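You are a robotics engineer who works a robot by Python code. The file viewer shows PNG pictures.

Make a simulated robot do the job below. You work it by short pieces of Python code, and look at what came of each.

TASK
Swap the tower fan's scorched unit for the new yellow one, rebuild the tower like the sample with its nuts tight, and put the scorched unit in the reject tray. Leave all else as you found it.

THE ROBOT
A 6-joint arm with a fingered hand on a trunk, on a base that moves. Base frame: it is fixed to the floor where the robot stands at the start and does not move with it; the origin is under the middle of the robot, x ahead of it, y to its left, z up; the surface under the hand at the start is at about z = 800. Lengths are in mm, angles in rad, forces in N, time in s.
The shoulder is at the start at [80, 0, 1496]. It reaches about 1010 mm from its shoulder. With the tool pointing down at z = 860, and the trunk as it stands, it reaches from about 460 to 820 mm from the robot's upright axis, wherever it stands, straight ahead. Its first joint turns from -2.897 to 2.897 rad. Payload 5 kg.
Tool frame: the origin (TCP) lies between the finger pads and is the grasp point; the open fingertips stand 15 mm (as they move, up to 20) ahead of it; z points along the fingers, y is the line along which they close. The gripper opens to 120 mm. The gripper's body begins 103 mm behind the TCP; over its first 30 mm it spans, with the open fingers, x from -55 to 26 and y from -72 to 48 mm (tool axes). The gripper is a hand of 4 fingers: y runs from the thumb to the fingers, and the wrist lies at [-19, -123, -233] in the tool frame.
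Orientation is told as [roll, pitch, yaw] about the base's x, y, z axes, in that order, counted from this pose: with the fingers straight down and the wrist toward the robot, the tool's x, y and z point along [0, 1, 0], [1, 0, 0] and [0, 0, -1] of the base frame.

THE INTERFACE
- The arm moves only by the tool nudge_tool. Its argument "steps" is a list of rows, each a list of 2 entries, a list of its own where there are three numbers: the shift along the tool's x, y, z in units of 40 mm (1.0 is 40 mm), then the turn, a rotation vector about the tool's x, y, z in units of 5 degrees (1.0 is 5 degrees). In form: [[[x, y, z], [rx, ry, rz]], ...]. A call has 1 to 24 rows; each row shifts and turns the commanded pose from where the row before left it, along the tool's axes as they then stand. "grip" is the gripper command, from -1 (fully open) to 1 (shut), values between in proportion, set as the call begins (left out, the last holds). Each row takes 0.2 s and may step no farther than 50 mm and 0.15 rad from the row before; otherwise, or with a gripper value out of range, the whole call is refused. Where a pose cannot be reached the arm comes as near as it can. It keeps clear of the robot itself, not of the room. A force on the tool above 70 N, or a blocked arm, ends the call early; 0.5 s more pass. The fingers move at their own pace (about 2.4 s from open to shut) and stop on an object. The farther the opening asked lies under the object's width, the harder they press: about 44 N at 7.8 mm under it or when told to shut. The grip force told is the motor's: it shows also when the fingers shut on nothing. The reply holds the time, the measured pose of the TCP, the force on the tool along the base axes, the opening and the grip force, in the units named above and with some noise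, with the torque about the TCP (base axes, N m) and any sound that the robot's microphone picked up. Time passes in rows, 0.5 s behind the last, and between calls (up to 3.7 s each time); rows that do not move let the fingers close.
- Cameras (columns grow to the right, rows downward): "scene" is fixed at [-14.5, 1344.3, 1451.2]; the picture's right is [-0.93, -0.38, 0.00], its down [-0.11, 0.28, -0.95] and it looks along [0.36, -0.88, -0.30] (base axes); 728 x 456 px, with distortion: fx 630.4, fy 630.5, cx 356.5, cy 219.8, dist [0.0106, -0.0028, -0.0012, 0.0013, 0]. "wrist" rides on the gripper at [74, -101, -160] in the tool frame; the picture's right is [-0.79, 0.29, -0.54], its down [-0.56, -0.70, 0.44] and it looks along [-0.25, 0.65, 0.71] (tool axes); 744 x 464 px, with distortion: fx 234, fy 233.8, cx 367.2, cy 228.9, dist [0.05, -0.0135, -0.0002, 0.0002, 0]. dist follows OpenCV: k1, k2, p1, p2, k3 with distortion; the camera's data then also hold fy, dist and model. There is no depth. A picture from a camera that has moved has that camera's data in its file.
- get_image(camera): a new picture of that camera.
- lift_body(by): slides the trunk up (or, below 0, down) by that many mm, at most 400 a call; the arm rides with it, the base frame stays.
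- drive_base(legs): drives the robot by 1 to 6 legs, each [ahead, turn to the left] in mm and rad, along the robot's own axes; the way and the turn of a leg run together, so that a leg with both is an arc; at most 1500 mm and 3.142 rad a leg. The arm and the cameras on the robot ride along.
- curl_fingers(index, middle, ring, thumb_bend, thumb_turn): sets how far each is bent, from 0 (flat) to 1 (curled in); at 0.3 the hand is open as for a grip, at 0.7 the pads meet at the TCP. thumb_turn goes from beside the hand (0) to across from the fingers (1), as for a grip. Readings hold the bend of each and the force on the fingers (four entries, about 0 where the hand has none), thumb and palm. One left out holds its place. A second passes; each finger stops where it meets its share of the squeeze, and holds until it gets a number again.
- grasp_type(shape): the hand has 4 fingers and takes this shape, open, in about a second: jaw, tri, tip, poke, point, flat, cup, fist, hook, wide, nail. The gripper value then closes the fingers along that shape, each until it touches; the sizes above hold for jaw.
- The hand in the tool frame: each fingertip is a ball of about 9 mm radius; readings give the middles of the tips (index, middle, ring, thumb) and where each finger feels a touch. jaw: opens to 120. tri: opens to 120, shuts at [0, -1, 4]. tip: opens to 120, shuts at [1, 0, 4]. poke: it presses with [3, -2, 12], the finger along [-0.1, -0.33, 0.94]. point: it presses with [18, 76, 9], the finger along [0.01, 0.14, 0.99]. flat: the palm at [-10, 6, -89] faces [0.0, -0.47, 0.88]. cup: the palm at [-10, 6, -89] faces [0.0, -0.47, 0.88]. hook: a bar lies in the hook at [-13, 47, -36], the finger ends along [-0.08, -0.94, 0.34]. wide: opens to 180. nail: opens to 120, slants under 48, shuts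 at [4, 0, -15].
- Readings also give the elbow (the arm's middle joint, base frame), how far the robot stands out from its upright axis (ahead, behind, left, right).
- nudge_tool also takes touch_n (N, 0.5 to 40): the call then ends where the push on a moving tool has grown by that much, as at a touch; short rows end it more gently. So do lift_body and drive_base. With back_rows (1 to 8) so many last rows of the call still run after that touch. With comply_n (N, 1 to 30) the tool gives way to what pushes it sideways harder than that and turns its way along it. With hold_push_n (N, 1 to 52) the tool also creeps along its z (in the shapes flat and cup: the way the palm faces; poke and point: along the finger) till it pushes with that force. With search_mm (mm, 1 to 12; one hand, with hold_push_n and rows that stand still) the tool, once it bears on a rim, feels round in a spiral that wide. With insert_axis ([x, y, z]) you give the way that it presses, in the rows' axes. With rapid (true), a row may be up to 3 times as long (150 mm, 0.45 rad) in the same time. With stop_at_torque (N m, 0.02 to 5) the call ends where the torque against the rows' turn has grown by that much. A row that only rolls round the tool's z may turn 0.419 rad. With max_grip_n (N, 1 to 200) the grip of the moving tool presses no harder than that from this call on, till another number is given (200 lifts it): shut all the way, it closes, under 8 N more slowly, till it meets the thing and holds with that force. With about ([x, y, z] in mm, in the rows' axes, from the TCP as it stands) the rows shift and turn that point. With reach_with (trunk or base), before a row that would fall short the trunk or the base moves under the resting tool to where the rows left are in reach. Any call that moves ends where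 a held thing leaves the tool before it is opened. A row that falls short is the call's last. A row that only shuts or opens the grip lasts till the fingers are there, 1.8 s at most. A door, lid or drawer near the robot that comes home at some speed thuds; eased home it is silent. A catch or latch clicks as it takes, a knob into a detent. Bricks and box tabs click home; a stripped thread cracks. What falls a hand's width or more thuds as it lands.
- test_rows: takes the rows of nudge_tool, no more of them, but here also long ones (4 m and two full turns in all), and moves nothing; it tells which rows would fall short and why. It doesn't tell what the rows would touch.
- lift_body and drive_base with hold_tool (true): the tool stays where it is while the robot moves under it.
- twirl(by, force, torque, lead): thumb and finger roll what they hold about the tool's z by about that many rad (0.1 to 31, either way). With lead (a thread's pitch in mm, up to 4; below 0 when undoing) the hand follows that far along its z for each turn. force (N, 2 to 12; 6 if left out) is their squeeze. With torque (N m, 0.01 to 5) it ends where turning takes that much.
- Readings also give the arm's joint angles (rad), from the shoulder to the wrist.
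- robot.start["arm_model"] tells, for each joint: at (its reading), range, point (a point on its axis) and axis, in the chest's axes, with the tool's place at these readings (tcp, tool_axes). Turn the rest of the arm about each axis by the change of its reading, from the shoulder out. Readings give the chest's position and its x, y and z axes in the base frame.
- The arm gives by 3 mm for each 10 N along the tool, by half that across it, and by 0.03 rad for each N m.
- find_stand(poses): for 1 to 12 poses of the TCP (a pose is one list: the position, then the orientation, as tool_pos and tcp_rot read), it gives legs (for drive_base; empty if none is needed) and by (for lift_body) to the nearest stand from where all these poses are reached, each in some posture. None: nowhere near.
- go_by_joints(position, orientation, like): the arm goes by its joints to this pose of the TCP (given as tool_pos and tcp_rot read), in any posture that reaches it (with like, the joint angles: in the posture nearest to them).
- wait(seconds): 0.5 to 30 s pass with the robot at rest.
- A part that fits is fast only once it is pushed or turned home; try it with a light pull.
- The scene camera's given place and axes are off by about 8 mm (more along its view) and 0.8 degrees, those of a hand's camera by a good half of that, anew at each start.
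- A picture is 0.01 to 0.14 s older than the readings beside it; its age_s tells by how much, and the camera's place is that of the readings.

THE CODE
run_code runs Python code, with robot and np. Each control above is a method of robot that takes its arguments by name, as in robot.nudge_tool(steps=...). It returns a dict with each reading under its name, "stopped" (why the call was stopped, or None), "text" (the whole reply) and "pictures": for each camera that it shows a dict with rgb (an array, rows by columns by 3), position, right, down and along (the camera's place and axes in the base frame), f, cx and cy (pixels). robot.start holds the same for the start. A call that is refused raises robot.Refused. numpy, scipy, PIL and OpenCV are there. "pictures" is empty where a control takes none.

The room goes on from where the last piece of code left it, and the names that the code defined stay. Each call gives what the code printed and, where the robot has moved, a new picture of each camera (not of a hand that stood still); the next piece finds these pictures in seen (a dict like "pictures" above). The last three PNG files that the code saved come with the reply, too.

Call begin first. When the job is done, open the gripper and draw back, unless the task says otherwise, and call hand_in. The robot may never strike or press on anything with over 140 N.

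Request:
begin()

```text
The code runs in /workdir/runs/start0.
time_s: 0.0
tool_pos: [488.2, 522.1, 1160.5]
tcp_rot: [-0.001, -0.001, -0.001]
ft_force: [0.4, -0.5, -0.8]
wrist_torque: [0.01, -0.01, -0.02]
width: 119.7
finger_force: 0.1
shape: jaw
bend: [0.3, 0.3, 0.3, 0.3, 0.97]
finger forces: [0.1, 0.0, 0.1, 0.2, 0.0, 0.0]
fingertips: [[8.3, 67.2, 4.3], [-14.7, 69.0, 4.9], [-35.8, 69.4, -0.3], [0.3, -69.1, 2.0]]
joint angles: [-1.052, 0.696, 0.0, 1.566, -0.574, -1.854, 0.771]
elbow: [225.1, 255.4, 1206.9]
trunk travel left (down, up): [-775.0, 65.0]
robot x, y, heading: [-1.6, -0.8, -0.001]
stands out: [581.0, 296.0, 612.0, 338.0]
chest position: [0.1, 1.7, 1496.2]
chest axes: [[1.0, 0.0, -0.0001], [0.0, 1.0, -0.0002], [0.0001, 0.0002, 1.0]]
at 0 s; pictures: scene, wrist
```

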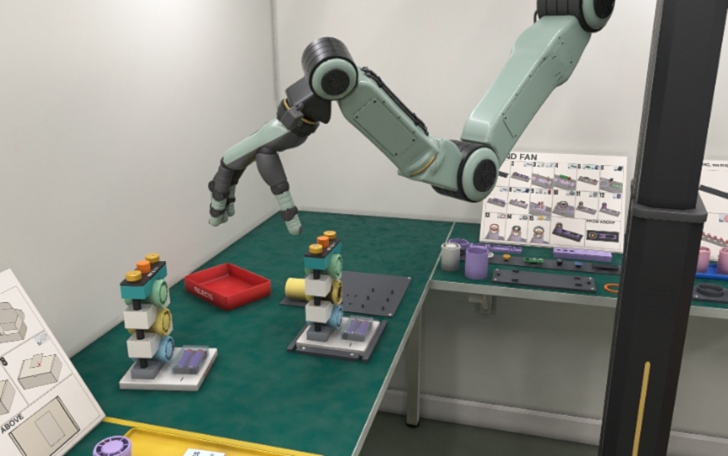

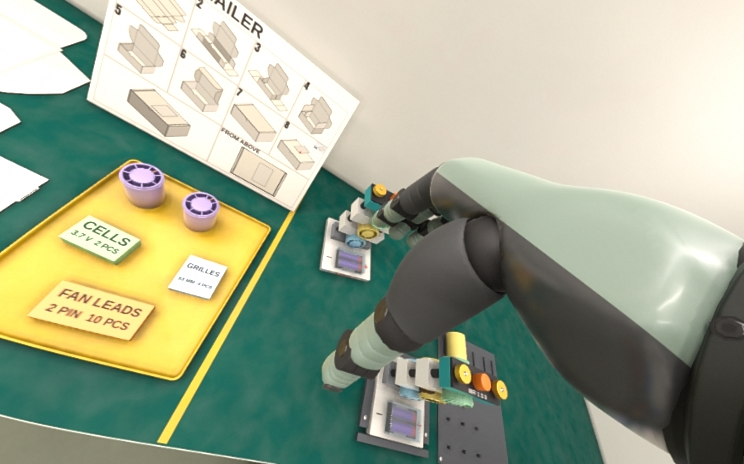

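```python
import cv2, json
from PIL import Image
S=robot.start
print({k:v for k,v in S.items() if k not in('pictures','text')})
for c,p in S['pictures'].items():
    print(c,{k:v for k,v in p.items() if k!='rgb'})
def crop(p,x0,y0,x1,y1,s,name):
    im=Image.fromarray(p['rgb'] if isinstance(p,dict) else p).crop((x0,y0,x1,y1)).resize((int((x1-x0)*s),int((y1-y0)*s)),Image.BICUBIC)
    im.save(name)
crop(S['pictures']['scene'],260,210,440,380,6,'a.png')
crop(S['pictures']['scene'],100,235,280,405,6,'b.png')
crop(S['pictures']['wrist'],340,310,540,464,6,'c.png')
```

```text
{'stopped': None, 'time_s': 0.0, 'tool_pos': [488.2, 522.1, 1160.5], 'tcp_rot': [-0.001, -0.001, -0.001], 'ft_force': [0.4, -0.5, -0.8], 'wrist_torque': [0.01, -0.01, -0.02], 'width': 119.7, 'finger_force': 0.1, 'shape': 'jaw', 'bend': [0.3, 0.3, 0.3, 0.3, 0.97], 'finger forces': [0.1, 0.0, 0.1, 0.2, 0.0, 0.0], 'fingertips': [[8.3, 67.2, 4.3], [-14.7, 69.0, 4.9], [-35.8, 69.4, -0.3], [0.3, -69.1, 2.0]], 'joint angles': [-1.052, 0.696, 0.0, 1.566, -0.574, -1.854, 0.771], 'elbow': [225.1, 255.4, 1206.9], 'trunk travel left (down, up)': [-775.0, 65.0], 'robot x, y, heading': [-1.6, -0.8, -0.001], 'stands out': [581.0, 296.0, 612.0, 338.0], 'chest position': [0.1, 1.7, 1496.2], 'chest axes': [[1.0, 0.0, -0.0001], [0.0, 1.0, -0.0002], [0.0001, 0.0002, 1.0]], 'arm_model': {'at': [-1.05226, 0.69604, 0.0, 1.56486, -0.57491, -1.85284, 0.77178], 'range': [[-2.86234, 2.86234], [-1.15192, 2.16421], [0.0, 0.0], [0.03491, 2.56563], [-2.86234, 2.86234], [-2.00713, 2.00713], [-3.00197, 3.00197]], 'point': [[79.9, -0.3, 105.1], [79.9, -0.3, 0.1], [118.7, 67.8, -93.6], [224.0, 252.3, -287.5], [277.8, 346.5, -248.1], [366.1, 501.3, -100.9], [408.2, 501.4, -156.8]], 'axis': [[0.0001, 0.0002, -1.0], [0.8686, -0.4956, 0.0], [0.0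, 0.0, 0.0], [0.8686, -0.4956, 0.0], [0.3822, 0.6697, 0.6367], [0.5573, -0.7167, 0.4193], [0.6016, 0.0005, -0.7988]], 'slides': [False, False, False, False, False, False, False], 'tcp': [489.0, 520.9, -333.9], 'tool_axes': [[-0.0002, 1.0, 0.0004], [1.0, 0.0002, -0.0002], [-0.0002, 0.0004, -1.0]]}}
scene {'position': array([ -14.5, 1344.3, 1451.2]), 'right': array([-0.9261, -0.3773,  0.    ]), 'down': array([-0.1139,  0.2795, -0.9534]), 'along': array([ 0.3597, -0.8829, -0.3018]), 'f': 630.4, 'cx': 356.5, 'cy': 219.8, 'fy': 630.5, 'dist': array([ 0.0106, -0.0028, -0.0012,  0.0013,  0.    ]), 'model': 'radial', 'age_s': 0.086}
wrist {'position': array([ 387. ,  594.2, 1322. ]), 'right': array([ 0.2897, -0.7889,  0.542 ]), 'down': array([-0.6999, -0.5609, -0.4422]), 'along': array([ 0.6528, -0.2512, -0.7146]), 'f': 234.0, 'cx': 367.2, 'cy': 228.9, 'fy': 233.8, 'dist': array([ 0.05  , -0.0135, -0.0002,  0.0002,  0.    ]), 'model': 'radial', 'age_s': 0.045}
at 0 s; pictures: a.png, b.png, c.png
```

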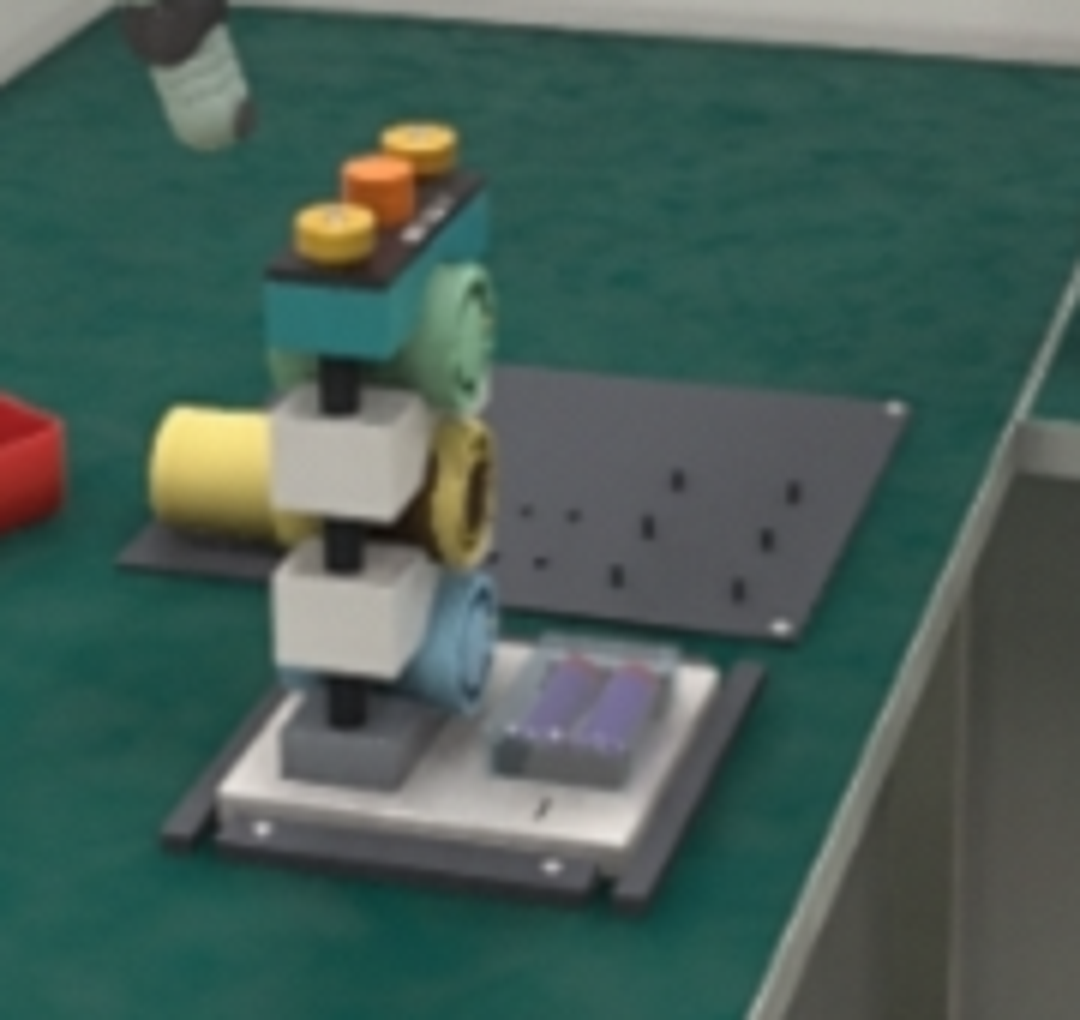

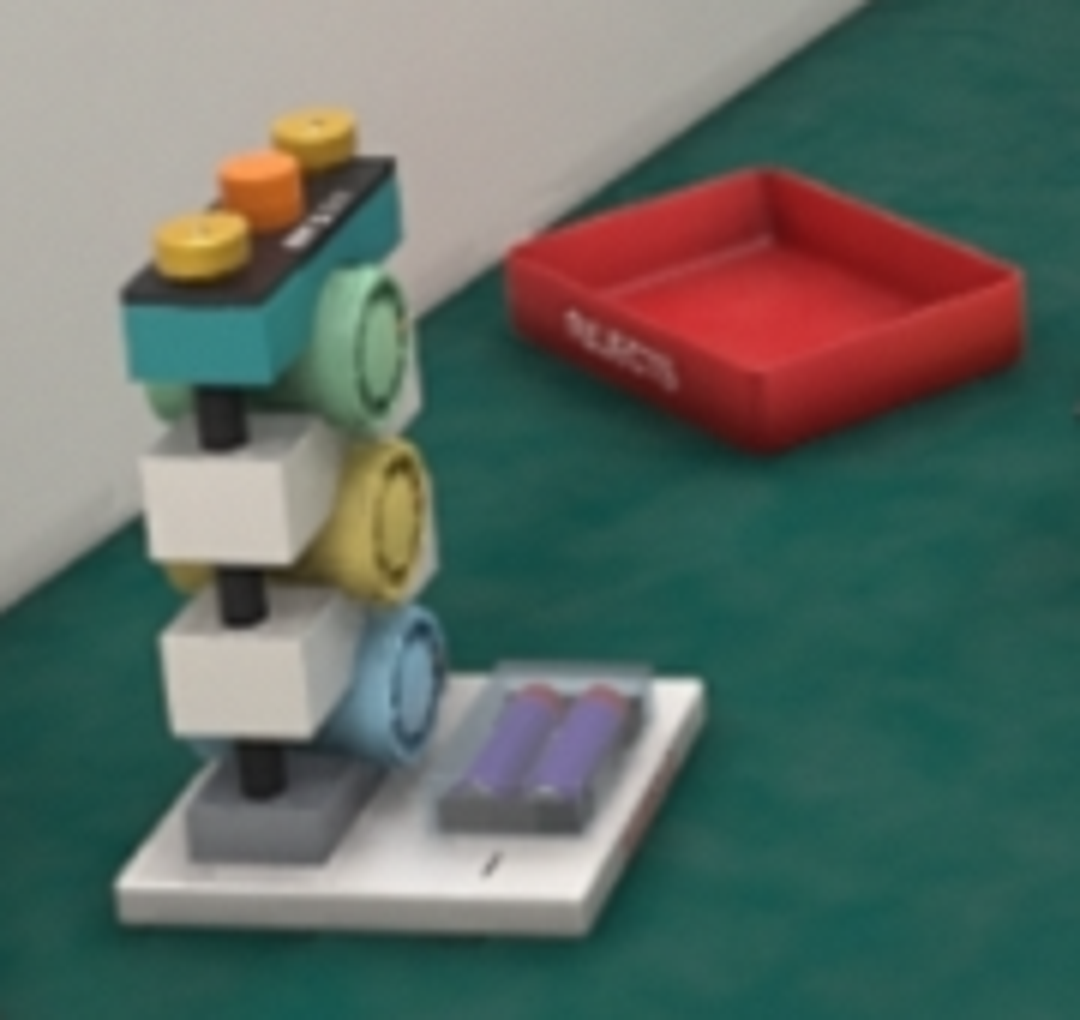

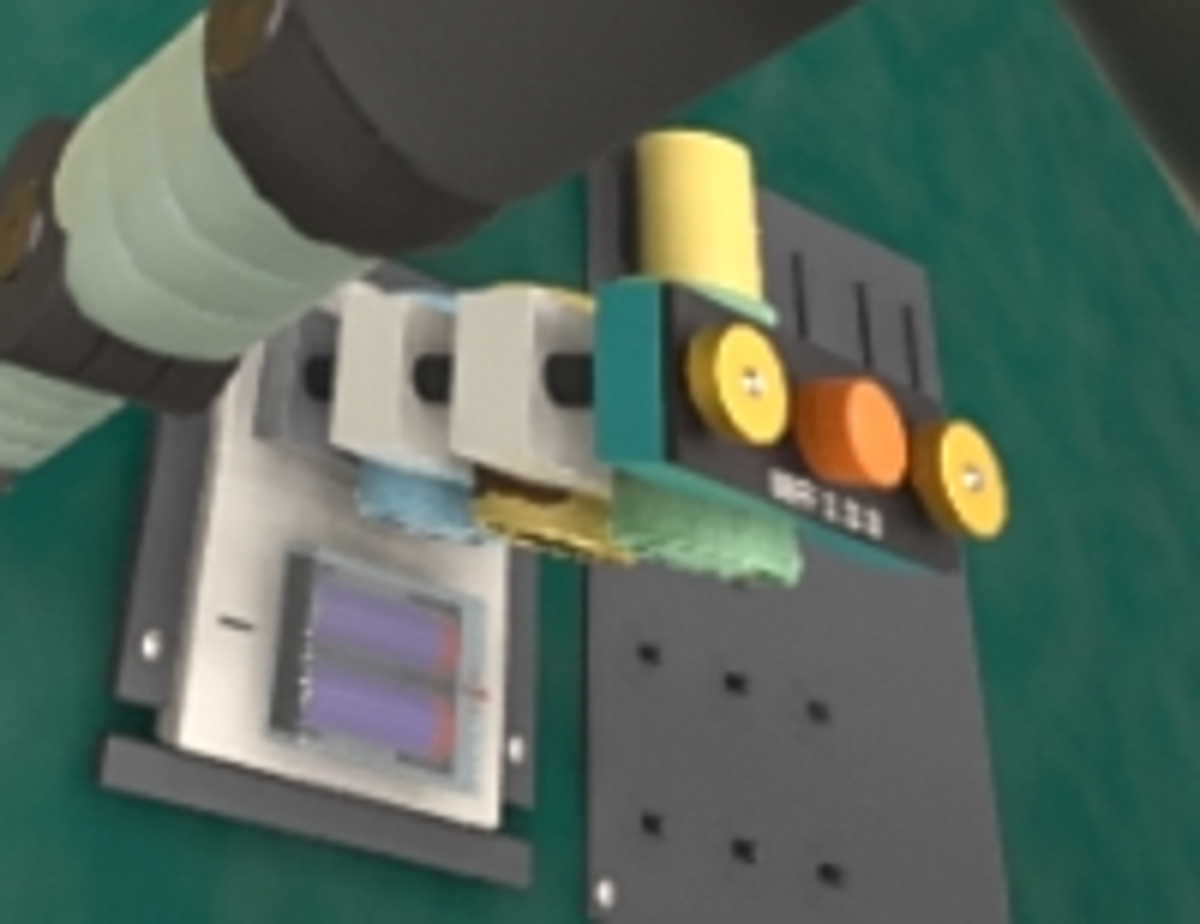

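```python
from scipy.spatial.transform import Rotation as Rot
np.set_printoptions(precision=1,suppress=True,linewidth=160)
def Kd(p):
    return np.array([[p['f'],0,p['cx']],[0,p.get('fy',p['f']),p['cy']],[0,0,1.]]),np.array(p['dist'],float)
def Rc(p): return np.array([p['right'],p['down'],p['along']],float)
def ray(p,u,v):
    K,d=Kd(p)
    x=cv2.undistortPointsIter(np.array([[[u,v]]],float),K,d,None,None,(3,100,1e-9))[0,0]
    r=Rc(p).T@np.array([x[0],x[1],1.]); return np.array(p['position'],float),r/np.linalg.norm(r)
def onz(p,u,v,z):
    o,r=ray(p,u,v); return o+r*(z-o[2])/r[2]
def proj(p,P):
    K,d=Kd(p); P=np.atleast_2d(np.array(P,float))
    X=(P-p['position'])@Rc(p).T
    return cv2.projectPoints(X,np.zeros(3),np.zeros(3),K,d)[0][:,0]
def tri(obs):
    A=np.zeros((3,3));b=np.zeros(3);rs=[]
    for p,u,v in obs:
        o,r=ray(p,u,v);M=np.eye(3)-np.outer(r,r);A+=M;b+=M@o;rs.append((o,M))
    X=np.linalg.solve(A,b)
    return X,np.array([np.linalg.norm(M@(X-o)) for o,M in rs])
sc0=S['pictures']['scene'];w0=S['pictures']['wrist']
def A(x,y):return (sc0,260+x/6-.5,210+y/6-.5)
def C(x,y):return (w0,340+x/6-.5,310+y/6-.5)
for n,a,c in[('nutL',(336,217),(752,382)),('nutR',(420,135),(972,480)),('knob',(378,168),(876,430)),('screw1',(551,866),(151,645)),('plate screw',(781,627),(605,891)),('minus',(543,808),(236,624))]:
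    print(n,tri([A(*a),C(*c)]))
for n,a in [('plate c1',(120,565)),('plate c2',(797,637)),('plate c3',(908,405)),('fix',(165,845)),('fix2',(645,905)),('fix3',(765,668)),('yellow',(155,530))]:
    print(n,onz(*A(*a),800))
def B(x,y):return (sc0,100+x/6-.5,235+y/6-.5)
for n,a,z in [('tray',(765,452),800),('tray',(1022,352),800),('tray',(515,330),800),('samp',(120,922),800),('samp',(585,935),800),('samp',(705,715),800)]:
    print(n,onz(*B(*a),z))
```

```text
nutL (array([540.5, 203.6, 993.6]), array([4., 4.]))
nutR (array([551.5, 105.2, 993.4]), array([5.3, 5.3]))
knob (array([548. , 151.1, 994.7]), array([4.7, 4.7]))
screw1 (array([440.6, 248.8, 779.1]), array([3., 3.]))
plate screw (array([434.5,  17.6, 769.7]), array([4.4, 4.4]))
minus (array([456.2, 218.6, 783.5]), array([3.1, 3.1]))
plate c1 [680.8 129.7 800. ]
plate c2 [407.9  88.2 800. ]
plate c3 [ 437.6 -148.4  800. ]
fix [557.1 322.6 800. ]
fix2 [389.3 297.5 800. ]
fix3 [410.5 117.6 800. ]
yellow [683.8  94.7 800. ]
tray [779.  206.4 800. ]
tray [733.   84.8 800. ]
tray [942.7 146.  800. ]
samp [778.3 564.6 800. ]
samp [640.8 516.4 800. ]
samp [683.5 388.9 800. ]
at 0 s; pictures: none, as the robot has not moved
```

```python
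import time
R0=np.array([[0,1,0],[1,0,0],[0,0,-1.]]).T
def rpy2R(r): return Rot.from_euler('xyz',r).as_matrix()@R0
def R2rpy(R): return Rot.from_matrix(R@R0.T).as_euler('xyz')
class St: pass
st=St(); st.r=S
def upd(r):
    st.r=r; return r
def P(): return np.array(st.r['tool_pos'],float)
def RR(): return rpy2R(st.r['tcp_rot'])
def brief(r=None,tag=''):
    r=r or st.r
    print(tag,'t',r['time_s'],'pos',r['tool_pos'],'rot',r['tcp_rot'],'F',r['ft_force'],'T',r['wrist_torque'],'w',r['width'],'gf',r['finger_force'],'STOP:'+str(r['stopped']) if r['stopped'] else '')
    for k in r:
        if 'sound' in k or 'hear' in k: print('  SOUND',r[k])
def rows_to(p0,Ra,p1,Rb,mm=30,rad=0.1,n=None):
    rv=Rot.from_matrix(Ra.T@Rb).as_rotvec()
    n=n or max(1,int(np.ceil(max(np.linalg.norm(p1-p0)/mm,np.linalg.norm(rv)/rad))))
    rows=[];R=Ra.copy();d=(p1-p0)/n;dR=Rot.from_rotvec(rv/n).as_matrix()
    for i in range(n):
        rows.append([(R.T@d/40).tolist(),(rv/n/np.radians(5)).tolist()]);R=R@dR
    return rows
Z=[[0,0,0],[0,0,0]]
def nudge(rows,**k):
    r=None
    for i in range(0,len(rows),24):
        r=upd(robot.nudge_tool(steps=rows[i:i+24],**k))
        if r['stopped']: break
    return r
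def moveto(p,R=None,mm=30,rad=0.1,fix=0,q=False,**k):
    p=np.array(p,float)
    if R is None: R=RR()
    R=np.array(R,float)
    if R.shape==(3,): R=rpy2R(R)
    r=nudge(rows_to(P(),RR(),p,R,mm,rad),**k)
    for i in range(fix):
        if r['stopped']:break
        r=nudge(rows_to(P(),RR(),p,R,mm,rad))
    if not q: brief(r)
    return r
def test(p,R):
    R=np.array(R,float)
    if R.shape==(3,): R=rpy2R(R)
    return robot.test_rows(steps=rows_to(P(),RR(),np.array(p,float),R,n=8))['text']
PICS={}
def pic(name,cam='wrist'):
    r=robot.get_image(camera=cam)
    p=r['pictures'][cam]; p['tool']=(r.get('tool_pos',st.r['tool_pos']),r.get('tcp_rot',st.r['tcp_rot'])); PICS[name]=p; return p
print(test([470,120,1140],[0,0,0]))
r=moveto([470,120,1140],[0,0,0])
print(r['text']); print(r.keys())
p=pic('v1')
crop(p,0,0,744,464,2,'a.png')
```

```text
every row is in reach
fingertips at the last pose, as now bent (base frame): [[539.0, 127.0, 1137.0], [540.0, 105.0, 1135.0], [540.0, 83.0, 1140.0], [402.0, 119.0, 1139.0]]
 t 3.3 pos [471.4, 116.9, 1139.3] rot [0.003, 0.0, 0.002] F [-0.2, -0.1, 0.1] T [0.01, -0.02, -0.01] w 119.9 gf 0.1 
time_s: 3.3
tool_pos: [471.4, 116.9, 1139.3]
tcp_rot: [0.003, 0.0, 0.002]
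ft_force: [-0.2, -0.1, 0.1]
wrist_torque: [0.01, -0.02, -0.01]
width: 119.9
finger_force: 0.1
shape: jaw
bend: [0.3, 0.3, 0.3, 0.3, 0.97]
finger forces: [0.1, 0.0, 0.0, 0.0, 0.0, 0.0]
fingertips: [[8.3, 67.2, 4.3], [-14.7, 69.0, 4.9], [-35.8, 69.4, -0.3], [0.3, -69.1, 2.0]]
joint angles: [-0.349, 0.115, 0.0, 2.512, -0.225, -2.0, 0.188]
elbow: [159.2, 28.2, 1097.7]
joints allow a turn about the tool's z of: [0.0, -0.698]
trunk travel left (down, up): [-775.0, 65.0]
robot x, y, heading: [-1.6, -0.8, -0.001]
stands out: [564.0, 296.0, 338.0, 338.0]
chest position: [0.6, -0.9, 1495.9]
chest axes: [[1.0, 0.0, 0.0], [0.0, 1.0, 0.0003], [0.0, -0.0003, 1.0]]
dict_keys(['stopped', 'text', 'time_s', 'tool_pos', 'tcp_rot', 'ft_force', 'wrist_torque', 'width', 'finger_force', 'shape', 'bend', 'finger forces', 'fingertips', 'joint angles', 'elbow', "joints allow a turn about the tool's z of", 'trunk travel left (down, up)', 'robot x, y, heading', 'stands out', 'chest position', 'chest axes', 'pictures'])
at 3 s; pictures: scene, wrist, a.png
```

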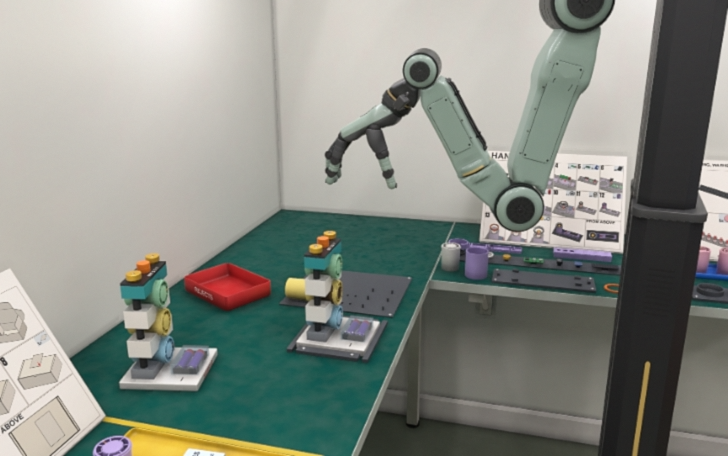

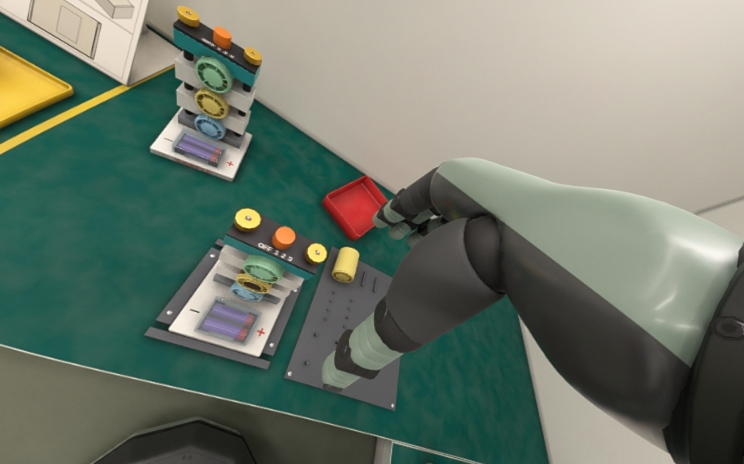

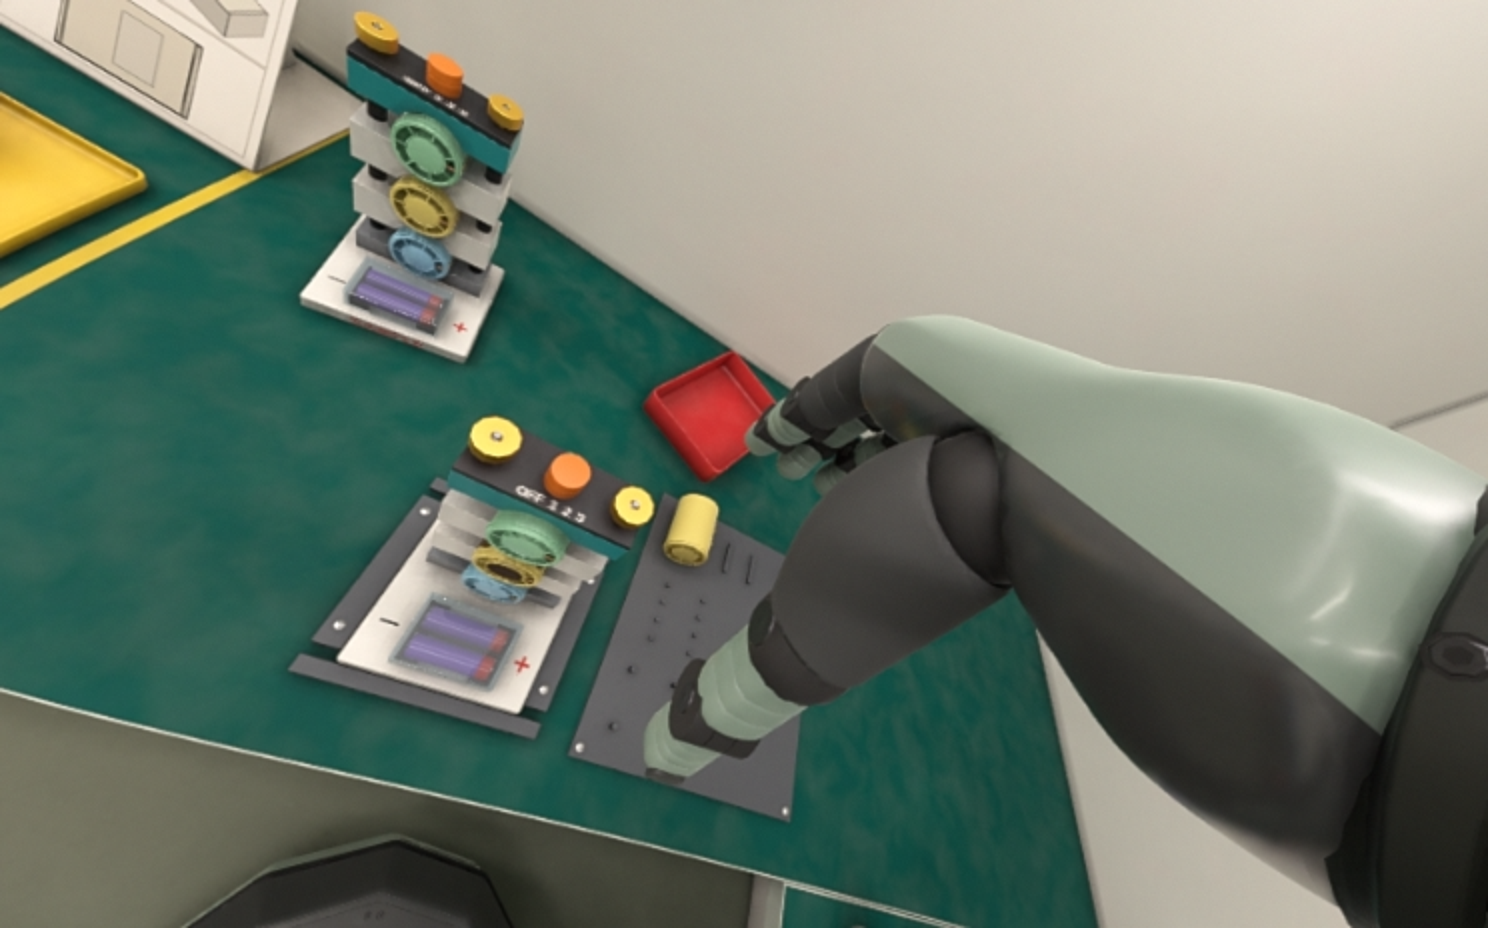

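```python
print(test([560,-130,1140],[0,0,0]), test([560,-130,960],[0,0,0]))
moveto([560,-130,1140],[0,0,0]);p=pic('v2');crop(p,0,0,744,464,2,'a.png')
moveto([560,-150,950],[0,0,0]);p=pic('v3');crop(p,0,0,744,464,2,'b.png')
print(st.r['joint angles'],st.r['elbow'])
```

```text
every row is in reach
fingertips at the last pose, as now bent (base frame): [[627.0, -120.0, 1138.0], [628.0, -142.0, 1137.0], [628.0, -164.0, 1142.0], [490.0, -128.0, 1140.0]] every row is in reach
fingertips at the last pose, as now bent (base frame): [[627.0, -120.0, 958.0], [628.0, -142.0, 957.0], [628.0, -164.0, 962.0], [490.0, -128.0, 960.0]]
 t 5.8 pos [558.9, -126.9, 1143.1] rot [0.0, 0.001, 0.002] F [-0.2, 0.0, 0.3] T [-0.02, 0.01, 0.0] w 119.9 gf 0.1 
 t 7.6 pos [561.6, -147.5, 948.6] rot [0.002, 0.003, 0.001] F [-0.7, -0.8, 0.1] T [-0.03, 0.0, 0.0] w 119.9 gf 0.0 
[0.438, 0.068, 0.0, 1.881, 0.265, -1.36, -0.415] [140.0, -28.1, 1091.0]
at 8 s; pictures: scene, wrist, a.png, b.png
```

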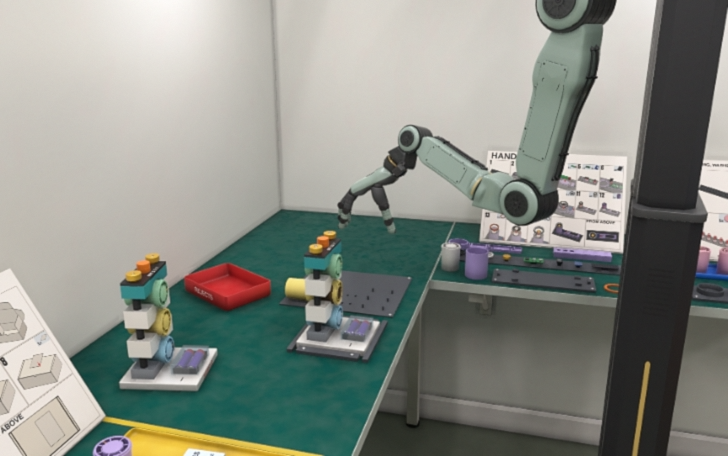

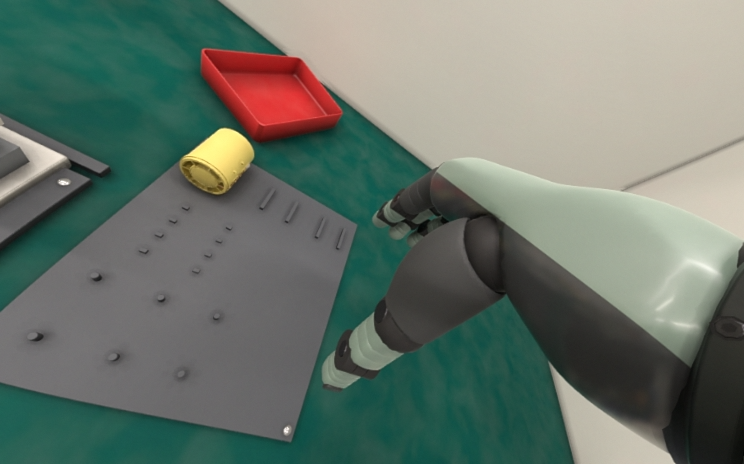

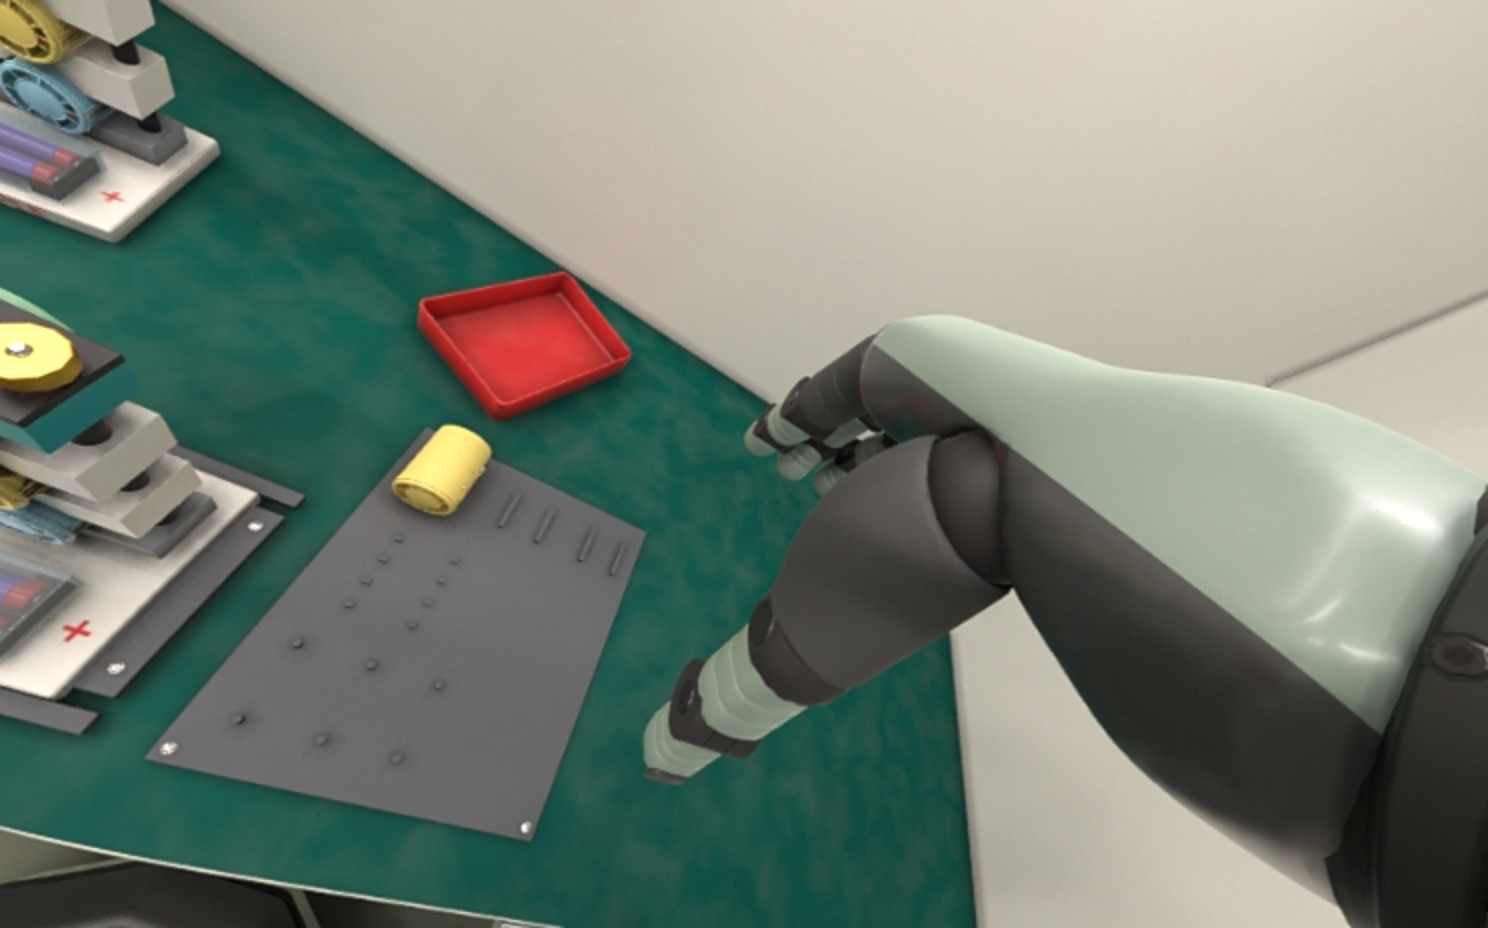

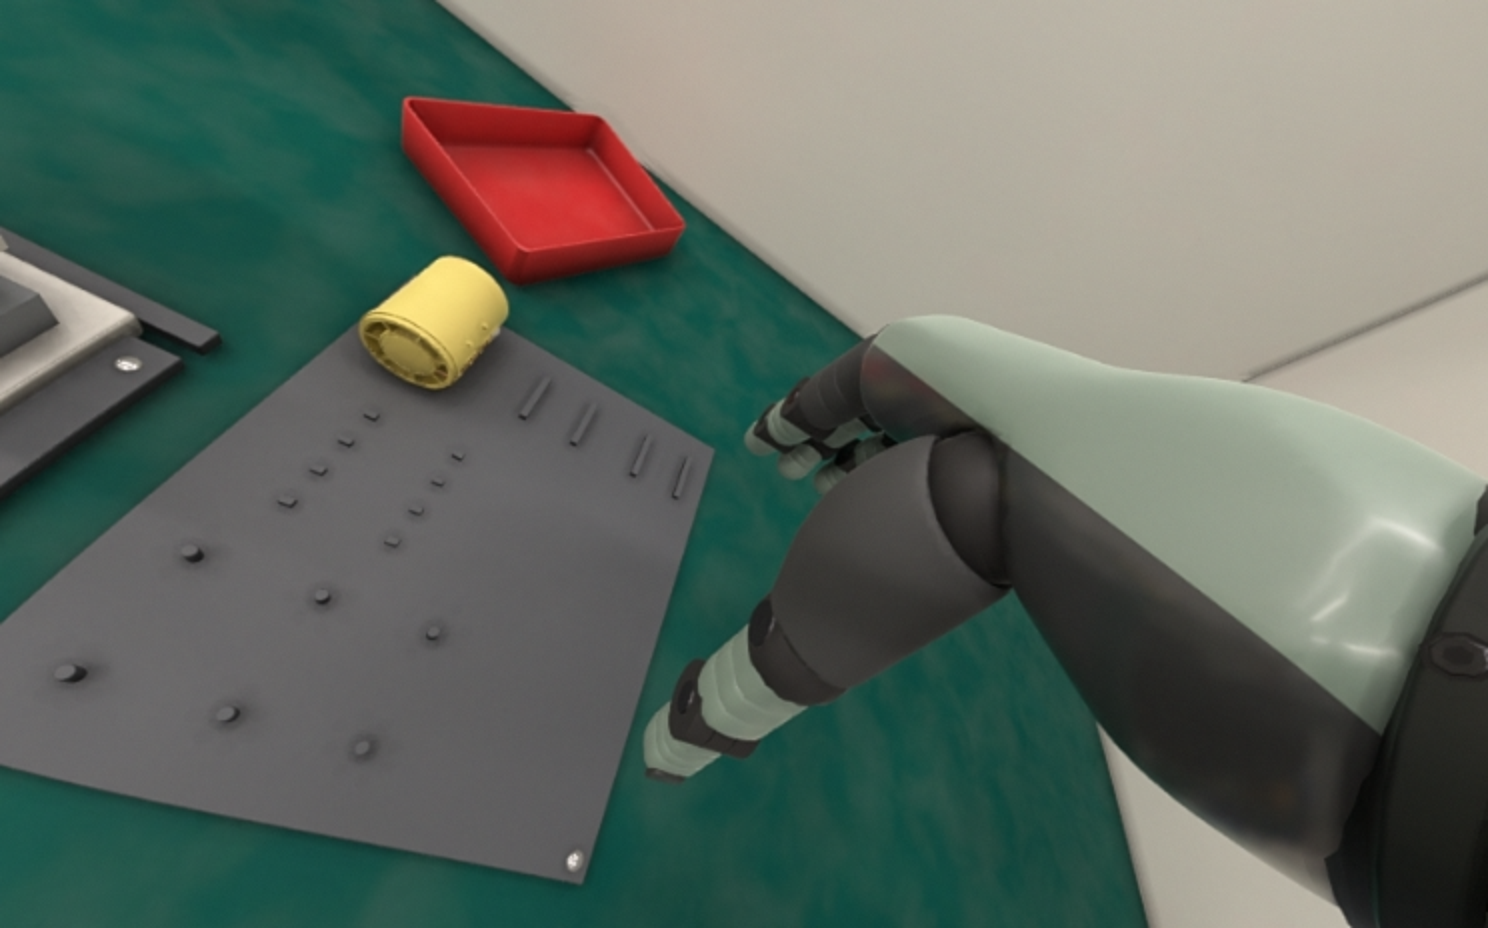

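```python
for i in range(3):
    r=upd(robot.wait(seconds=0.5)); brief(r); print(r['chest position'],r['robot x, y, heading'])
AM=S['arm_model']
at=np.array(AM['at']);rng=np.array(AM['range']);pts=np.array(AM['point']);axs=np.array(AM['axis'])
def fk(q,chest=None,Rch=np.eye(3)):
    chest=np.array(st.r['chest position']) if chest is None else np.array(chest)
    R=np.eye(3);t=np.zeros(3);J=[]
    for i in range(7):
        J.append(R@pts[i]+t)
        if np.linalg.norm(axs[i])<.5: continue
        Ri=Rot.from_rotvec(axs[i]/np.linalg.norm(axs[i])*(q[i]-at[i])).as_matrix()
        t=t+R@(pts[i]-Ri@pts[i]);R=R@Ri
    p=R@np.array(AM['tcp'])+t;Rt=R@np.array(AM['tool_axes']).T
    return Rch@p+chest,Rch@Rt,np.array(J)@Rch.T+chest
from scipy.optimize import least_squares
idx=[0,1,3,4,5,6]
def ik(p,R,q0=None,chest=None,Rch=np.eye(3)):
    R=np.array(R,float)
    if R.shape==(3,):R=rpy2R(R)
    q0=np.array(st.r['joint angles'] if q0 is None else q0,float)
    def f(x):
        q=np.zeros(7);q[idx]=x;pp,Rt,_=fk(q,chest,Rch)
        return np.r_[pp-p,300*Rot.from_matrix(Rt@R.T).as_rotvec()]
    s=least_squares(f,np.clip(q0[idx],rng[idx,0]+1e-4,rng[idx,1]-1e-4),bounds=(rng[idx,0],rng[idx,1]))
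    q=np.zeros(7);q[idx]=s.x
    return q,np.linalg.norm(s.fun)
print(fk(st.r['joint angles']))
np.set_printoptions(precision=2)
for pp in [(545,155,1000),(545,155,1100),(545,155,1150),(545,155,860),(450,0,800),(650,50,800),(830,130,850)]:
    for yaw in (0,-1.57,1.57):
        print(pp,yaw,ik(np.array(pp),[0,0,yaw]))
```

```text
t 8.1 pos [561.6, -147.4, 948.8] rot [0.0, 0.001, 0.001] F [1.1, 0.2, -0.2] T [-0.01, 0.01, 0.02] w 119.9 gf 0.1 
[-0.2, -0.5, 1495.5] [-1.6, -0.8, -0.001]
 t 8.6 pos [561.5, -147.4, 948.9] rot [0.0, 0.001, 0.001] F [0.5, -0.4, 0.0] T [0.01, 0.03, -0.01] w 119.9 gf 0.1 
[-0.2, -0.5, 1495.5] [-1.6, -0.8, -0.001]
 t 9.1 pos [561.6, -147.4, 948.9] rot [0.0, 0.001, 0.001] F [-0.1, -0.4, 0.3] T [0.0, -0.01, -0.03] w 119.9 gf 0.0 
[-0.2, -0.5, 1495.5] [-1.6, -0.8, -0.001]
(array([ 560.7, -147.8,  948.2]), array([[-0.,  1., -0.],
       [ 1.,  0.,  0.],
       [ 0., -0., -1.]]), array([[  79.7,   -0.8, 1600.6],
       [  79.7,   -0.8, 1495.6],
       [  87.1,   -4.1, 1373.7],
       [ 139.1,  -28.3, 1091.9],
       [ 243.6,  -77.1, 1096. ],
       [ 438.3, -167.8, 1181.4],
       [ 480.3, -167.6, 1125.5]]))
(545, 155, 1000) 0 (array([-0.38,  0.05,  0.  ,  2.07, -0.22, -1.5 ,  0.32]), np.float64(3.1413489240277057e-13))
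(545, 155, 1000) -1.57 (array([-0.54,  0.34,  0.  ,  1.54, -0.68, -2.01,  1.8 ]), np.float64(61.6403809528436))
(545, 155, 1000) 1.57 (array([-0.07,  0.31,  0.  ,  1.71,  0.68, -1.89, -1.24]), np.float64(4.3703798196243477e-13))
(545, 155, 1100) 0 (array([-0.38,  0.19,  0.  ,  2.23, -0.23, -1.8 ,  0.25]), np.float64(3.203932253088266e-13))
(545, 155, 1100) -1.57 (array([-0.54,  0.33,  0.  ,  1.76, -0.79, -2.01,  1.62]), np.float64(116.72244873489988))
(545, 155, 1100) 1.57 (array([-0.07,  0.39,  0.  ,  1.86,  0.76, -2.01, -1.07]), np.float64(21.899255842734867))
(545, 155, 1150) 0 (array([-0.38,  0.29,  0.  ,  2.29, -0.24, -1.96,  0.22]), np.float64(2.9265900526797745e-13))
(545, 155, 1150) -1.57 (array([-0.55,  0.35,  0.  ,  1.84, -0.87, -2.01,  1.52]), np.float64(140.8123462310555))
(545, 155, 1150) 1.57 (array([-0.06,  0.43,  0.  ,  1.91,  0.81, -2.01, -0.99]), np.float64(47.81983746337262))
(545, 155, 860) 0 (array([-0.38, -0.03,  0.  ,  1.73, -0.25, -1.1 ,  0.42]), np.float64(3.268194686345855e-13))
(545, 155, 860) -1.57 (array([-0.56,  0.38,  0.  ,  1.2 , -0.57, -1.9 ,  2.03]), np.float64(3.6471689269095437e-13))
(545, 155, 860) 1.57 (array([-0.07,  0.27,  0.  ,  1.36,  0.64, -1.57, -1.48]), np.float64(2.9768649285996276e-13))
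(450, 0, 800) 0 (array([ 0.08, -0.31,  0.  ,  1.81,  0.06, -0.85, -0.1 ]), np.float64(8.911237761795903e-13))
(450, 0, 800) -1.57 (array([-0.34, -0.01,  0.  ,  1.53, -0.61, -1.73,  1.87]), np.float64(3.286851127206675e-13))
(450, 0, 800) 1.57 (array([ 0.3 ,  0.08,  0.  ,  1.43,  0.62, -1.7 , -1.85]), np.float64(3.564202457473228e-13))
(650, 50, 800) 0 (array([-0.07,  0.19,  0.  ,  1.29, -0.06, -0.84,  0.09]), np.float64(4.158592805355924e-12))
(650, 50, 800) -1.57 (array([-0.31,  0.64,  0.  ,  0.55, -0.62, -1.45,  2.03]), np.float64(4.713412907070884e-12))
(650, 50, 800) 1.57 (array([ 0.12,  0.81,  0.  ,  0.21,  0.69, -1.21, -2.01]), np.float64(1.4196346687679082))
(830, 130, 850) 0 (array([-0.18,  0.9 ,  0.  ,  0.21, -0.23, -0.47,  0.35]), np.float64(7.381351548925083))
(830, 130, 850) -1.57 (array([-0.32,  0.96,  0.  ,  0.21, -0.61, -1.24,  2.08]), np.float64(98.73639454402765))
(830, 130, 850) 1.57 (array([-0.03,  0.96,  0.  ,  0.21,  0.69, -1.05, -1.84]), np.float64(96.26036558587931))
at 9 s; pictures: scene, wrist
```

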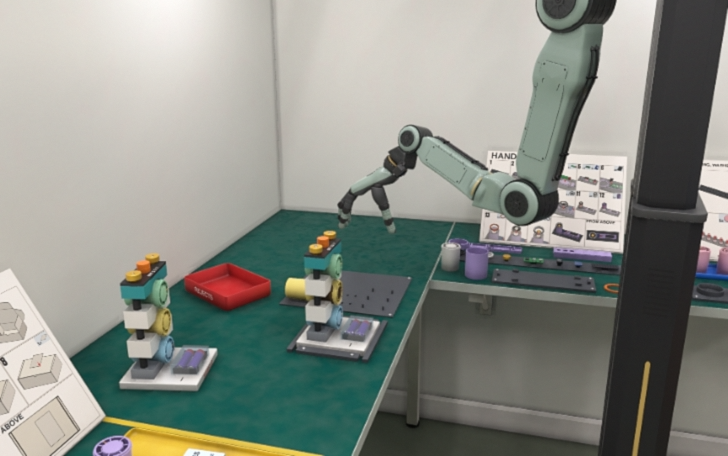

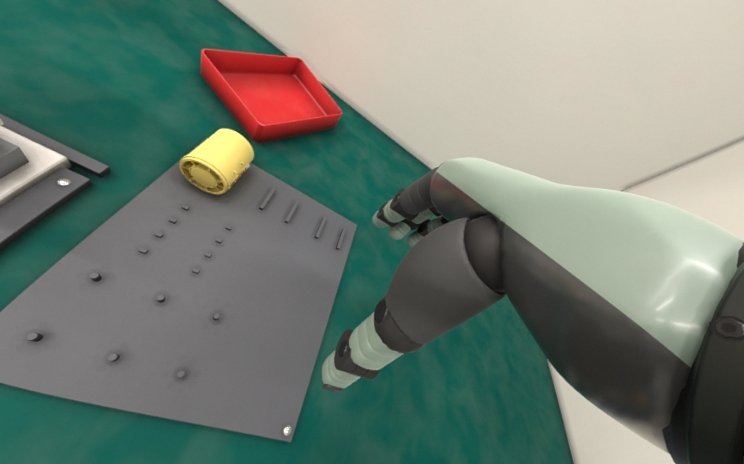

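```python
np.set_printoptions(precision=1)
def O(n,x,y,s=2,x0=0,y0=0): return (PICS[n],x0+(x+.5)/s-.5,y0+(y+.5)/s-.5)
PICS['v0']=w0
print('plate screw R',tri([O('v1',785,811),O('v2',526,827),O('v3',574,860)]))
print('plate screw L',tri([O('v1',579,748),O('v2',168,748),C(605,891)]))
print('fix screw RB',tri([O('v2',255,526),O('v3',127,364)]))
print('fix screw RF',tri([O('v1',543,690),O('v2',116,668),C(516,748)]))
print('nutR',tri([O('v1',634,505),O('v2',18,349),C(972,480)]))
print('nutL',tri([O('v1',496,436),C(752,382)]))
for a,b in [((296,643),(190,550)),((371,664),(322,595)),((437,685),(433,632)),((238,718),(67,672)),((321,739),(226,713)),((396,757),(362,747)),((398,538),(371,413)),((349,603),(286,500)),((455,560),(458,454)),((412,625),(392,540)),((645,531),(713,450))]:
    print(tri([O('v2',*a),O('v3',*b)]))
print('unit face',tri([O('v2',418,497),O('v3',403,352),O('v1',684,553)]))
moveto([640,-80,900],[0,0,0],fix=1);p=pic('v4');crop(p,100,50,400,300,4,'a.png')
moveto([720,-70,880],[0,0,0],fix=1);p=pic('v5');crop(p,100,100,400,400,4,'b.png')
```

```text
plate screw R (array([ 452.8, -183.2,  806.3]), array([0.4, 1.2, 1.6]))
plate screw L (array([426.8,  51.1, 806.3]), array([1.6, 0.8, 1.8]))
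fix screw RB (array([558.7, 119.9, 807. ]), array([0.2, 0.2]))
fix screw RF (array([452.8, 105.4, 812. ]), array([1.2, 0.6, 1.4]))
nutR (array([ 531.8,  150.2, 1027.7]), array([1. , 0.9, 0.7]))
nutL (array([ 521.9,  241.3, 1027.5]), array([0.1, 0.1]))
(array([502. ,  40. , 802.7]), array([0.4, 0.4]))
(array([509.8, -10. , 789.5]), array([0.3, 0.3]))
(array([515.6, -62.9, 787.3]), array([1.3, 1.3]))
(array([450.7,  34.1, 800.6]), array([0.7, 0.7]))
(array([456.4, -16.3, 791.2]), array([0.4, 0.4]))
(array([462.9, -69.4, 741.3]), array([0.6, 0.6]))
(array([599.3,  38.3, 804.7]), array([0.9, 0.9]))
(array([540.1,  33.1, 796.2]), array([0., 0.]))
(array([604.7, -10.9, 804.6]), array([0.9, 0.9]))
(array([545.3, -16.6, 796.6]), array([0.8, 0.8]))
(array([ 731.6, -158.8,  804.5]), array([1.9, 1.9]))
unit face (array([627.3,  42.7, 836. ]), array([1.9, 1.5, 0.5]))
 t 10.9 pos [638.3, -81.7, 898.8] rot [0.0, 0.001, 0.001] F [0.3, -0.1, 0.1] T [-0.01, 0.01, 0.02] w 120.0 gf 0.0 
 t 12.6 pos [721.7, -71.3, 879.3] rot [-0.002, -0.005, -0.007] F [-0.4, 0.2, 1.1] T [-0.01, 0.02, -0.02] w 120.0 gf 0.1
at 13 s; pictures: scene, wrist, a.png, b.png
```

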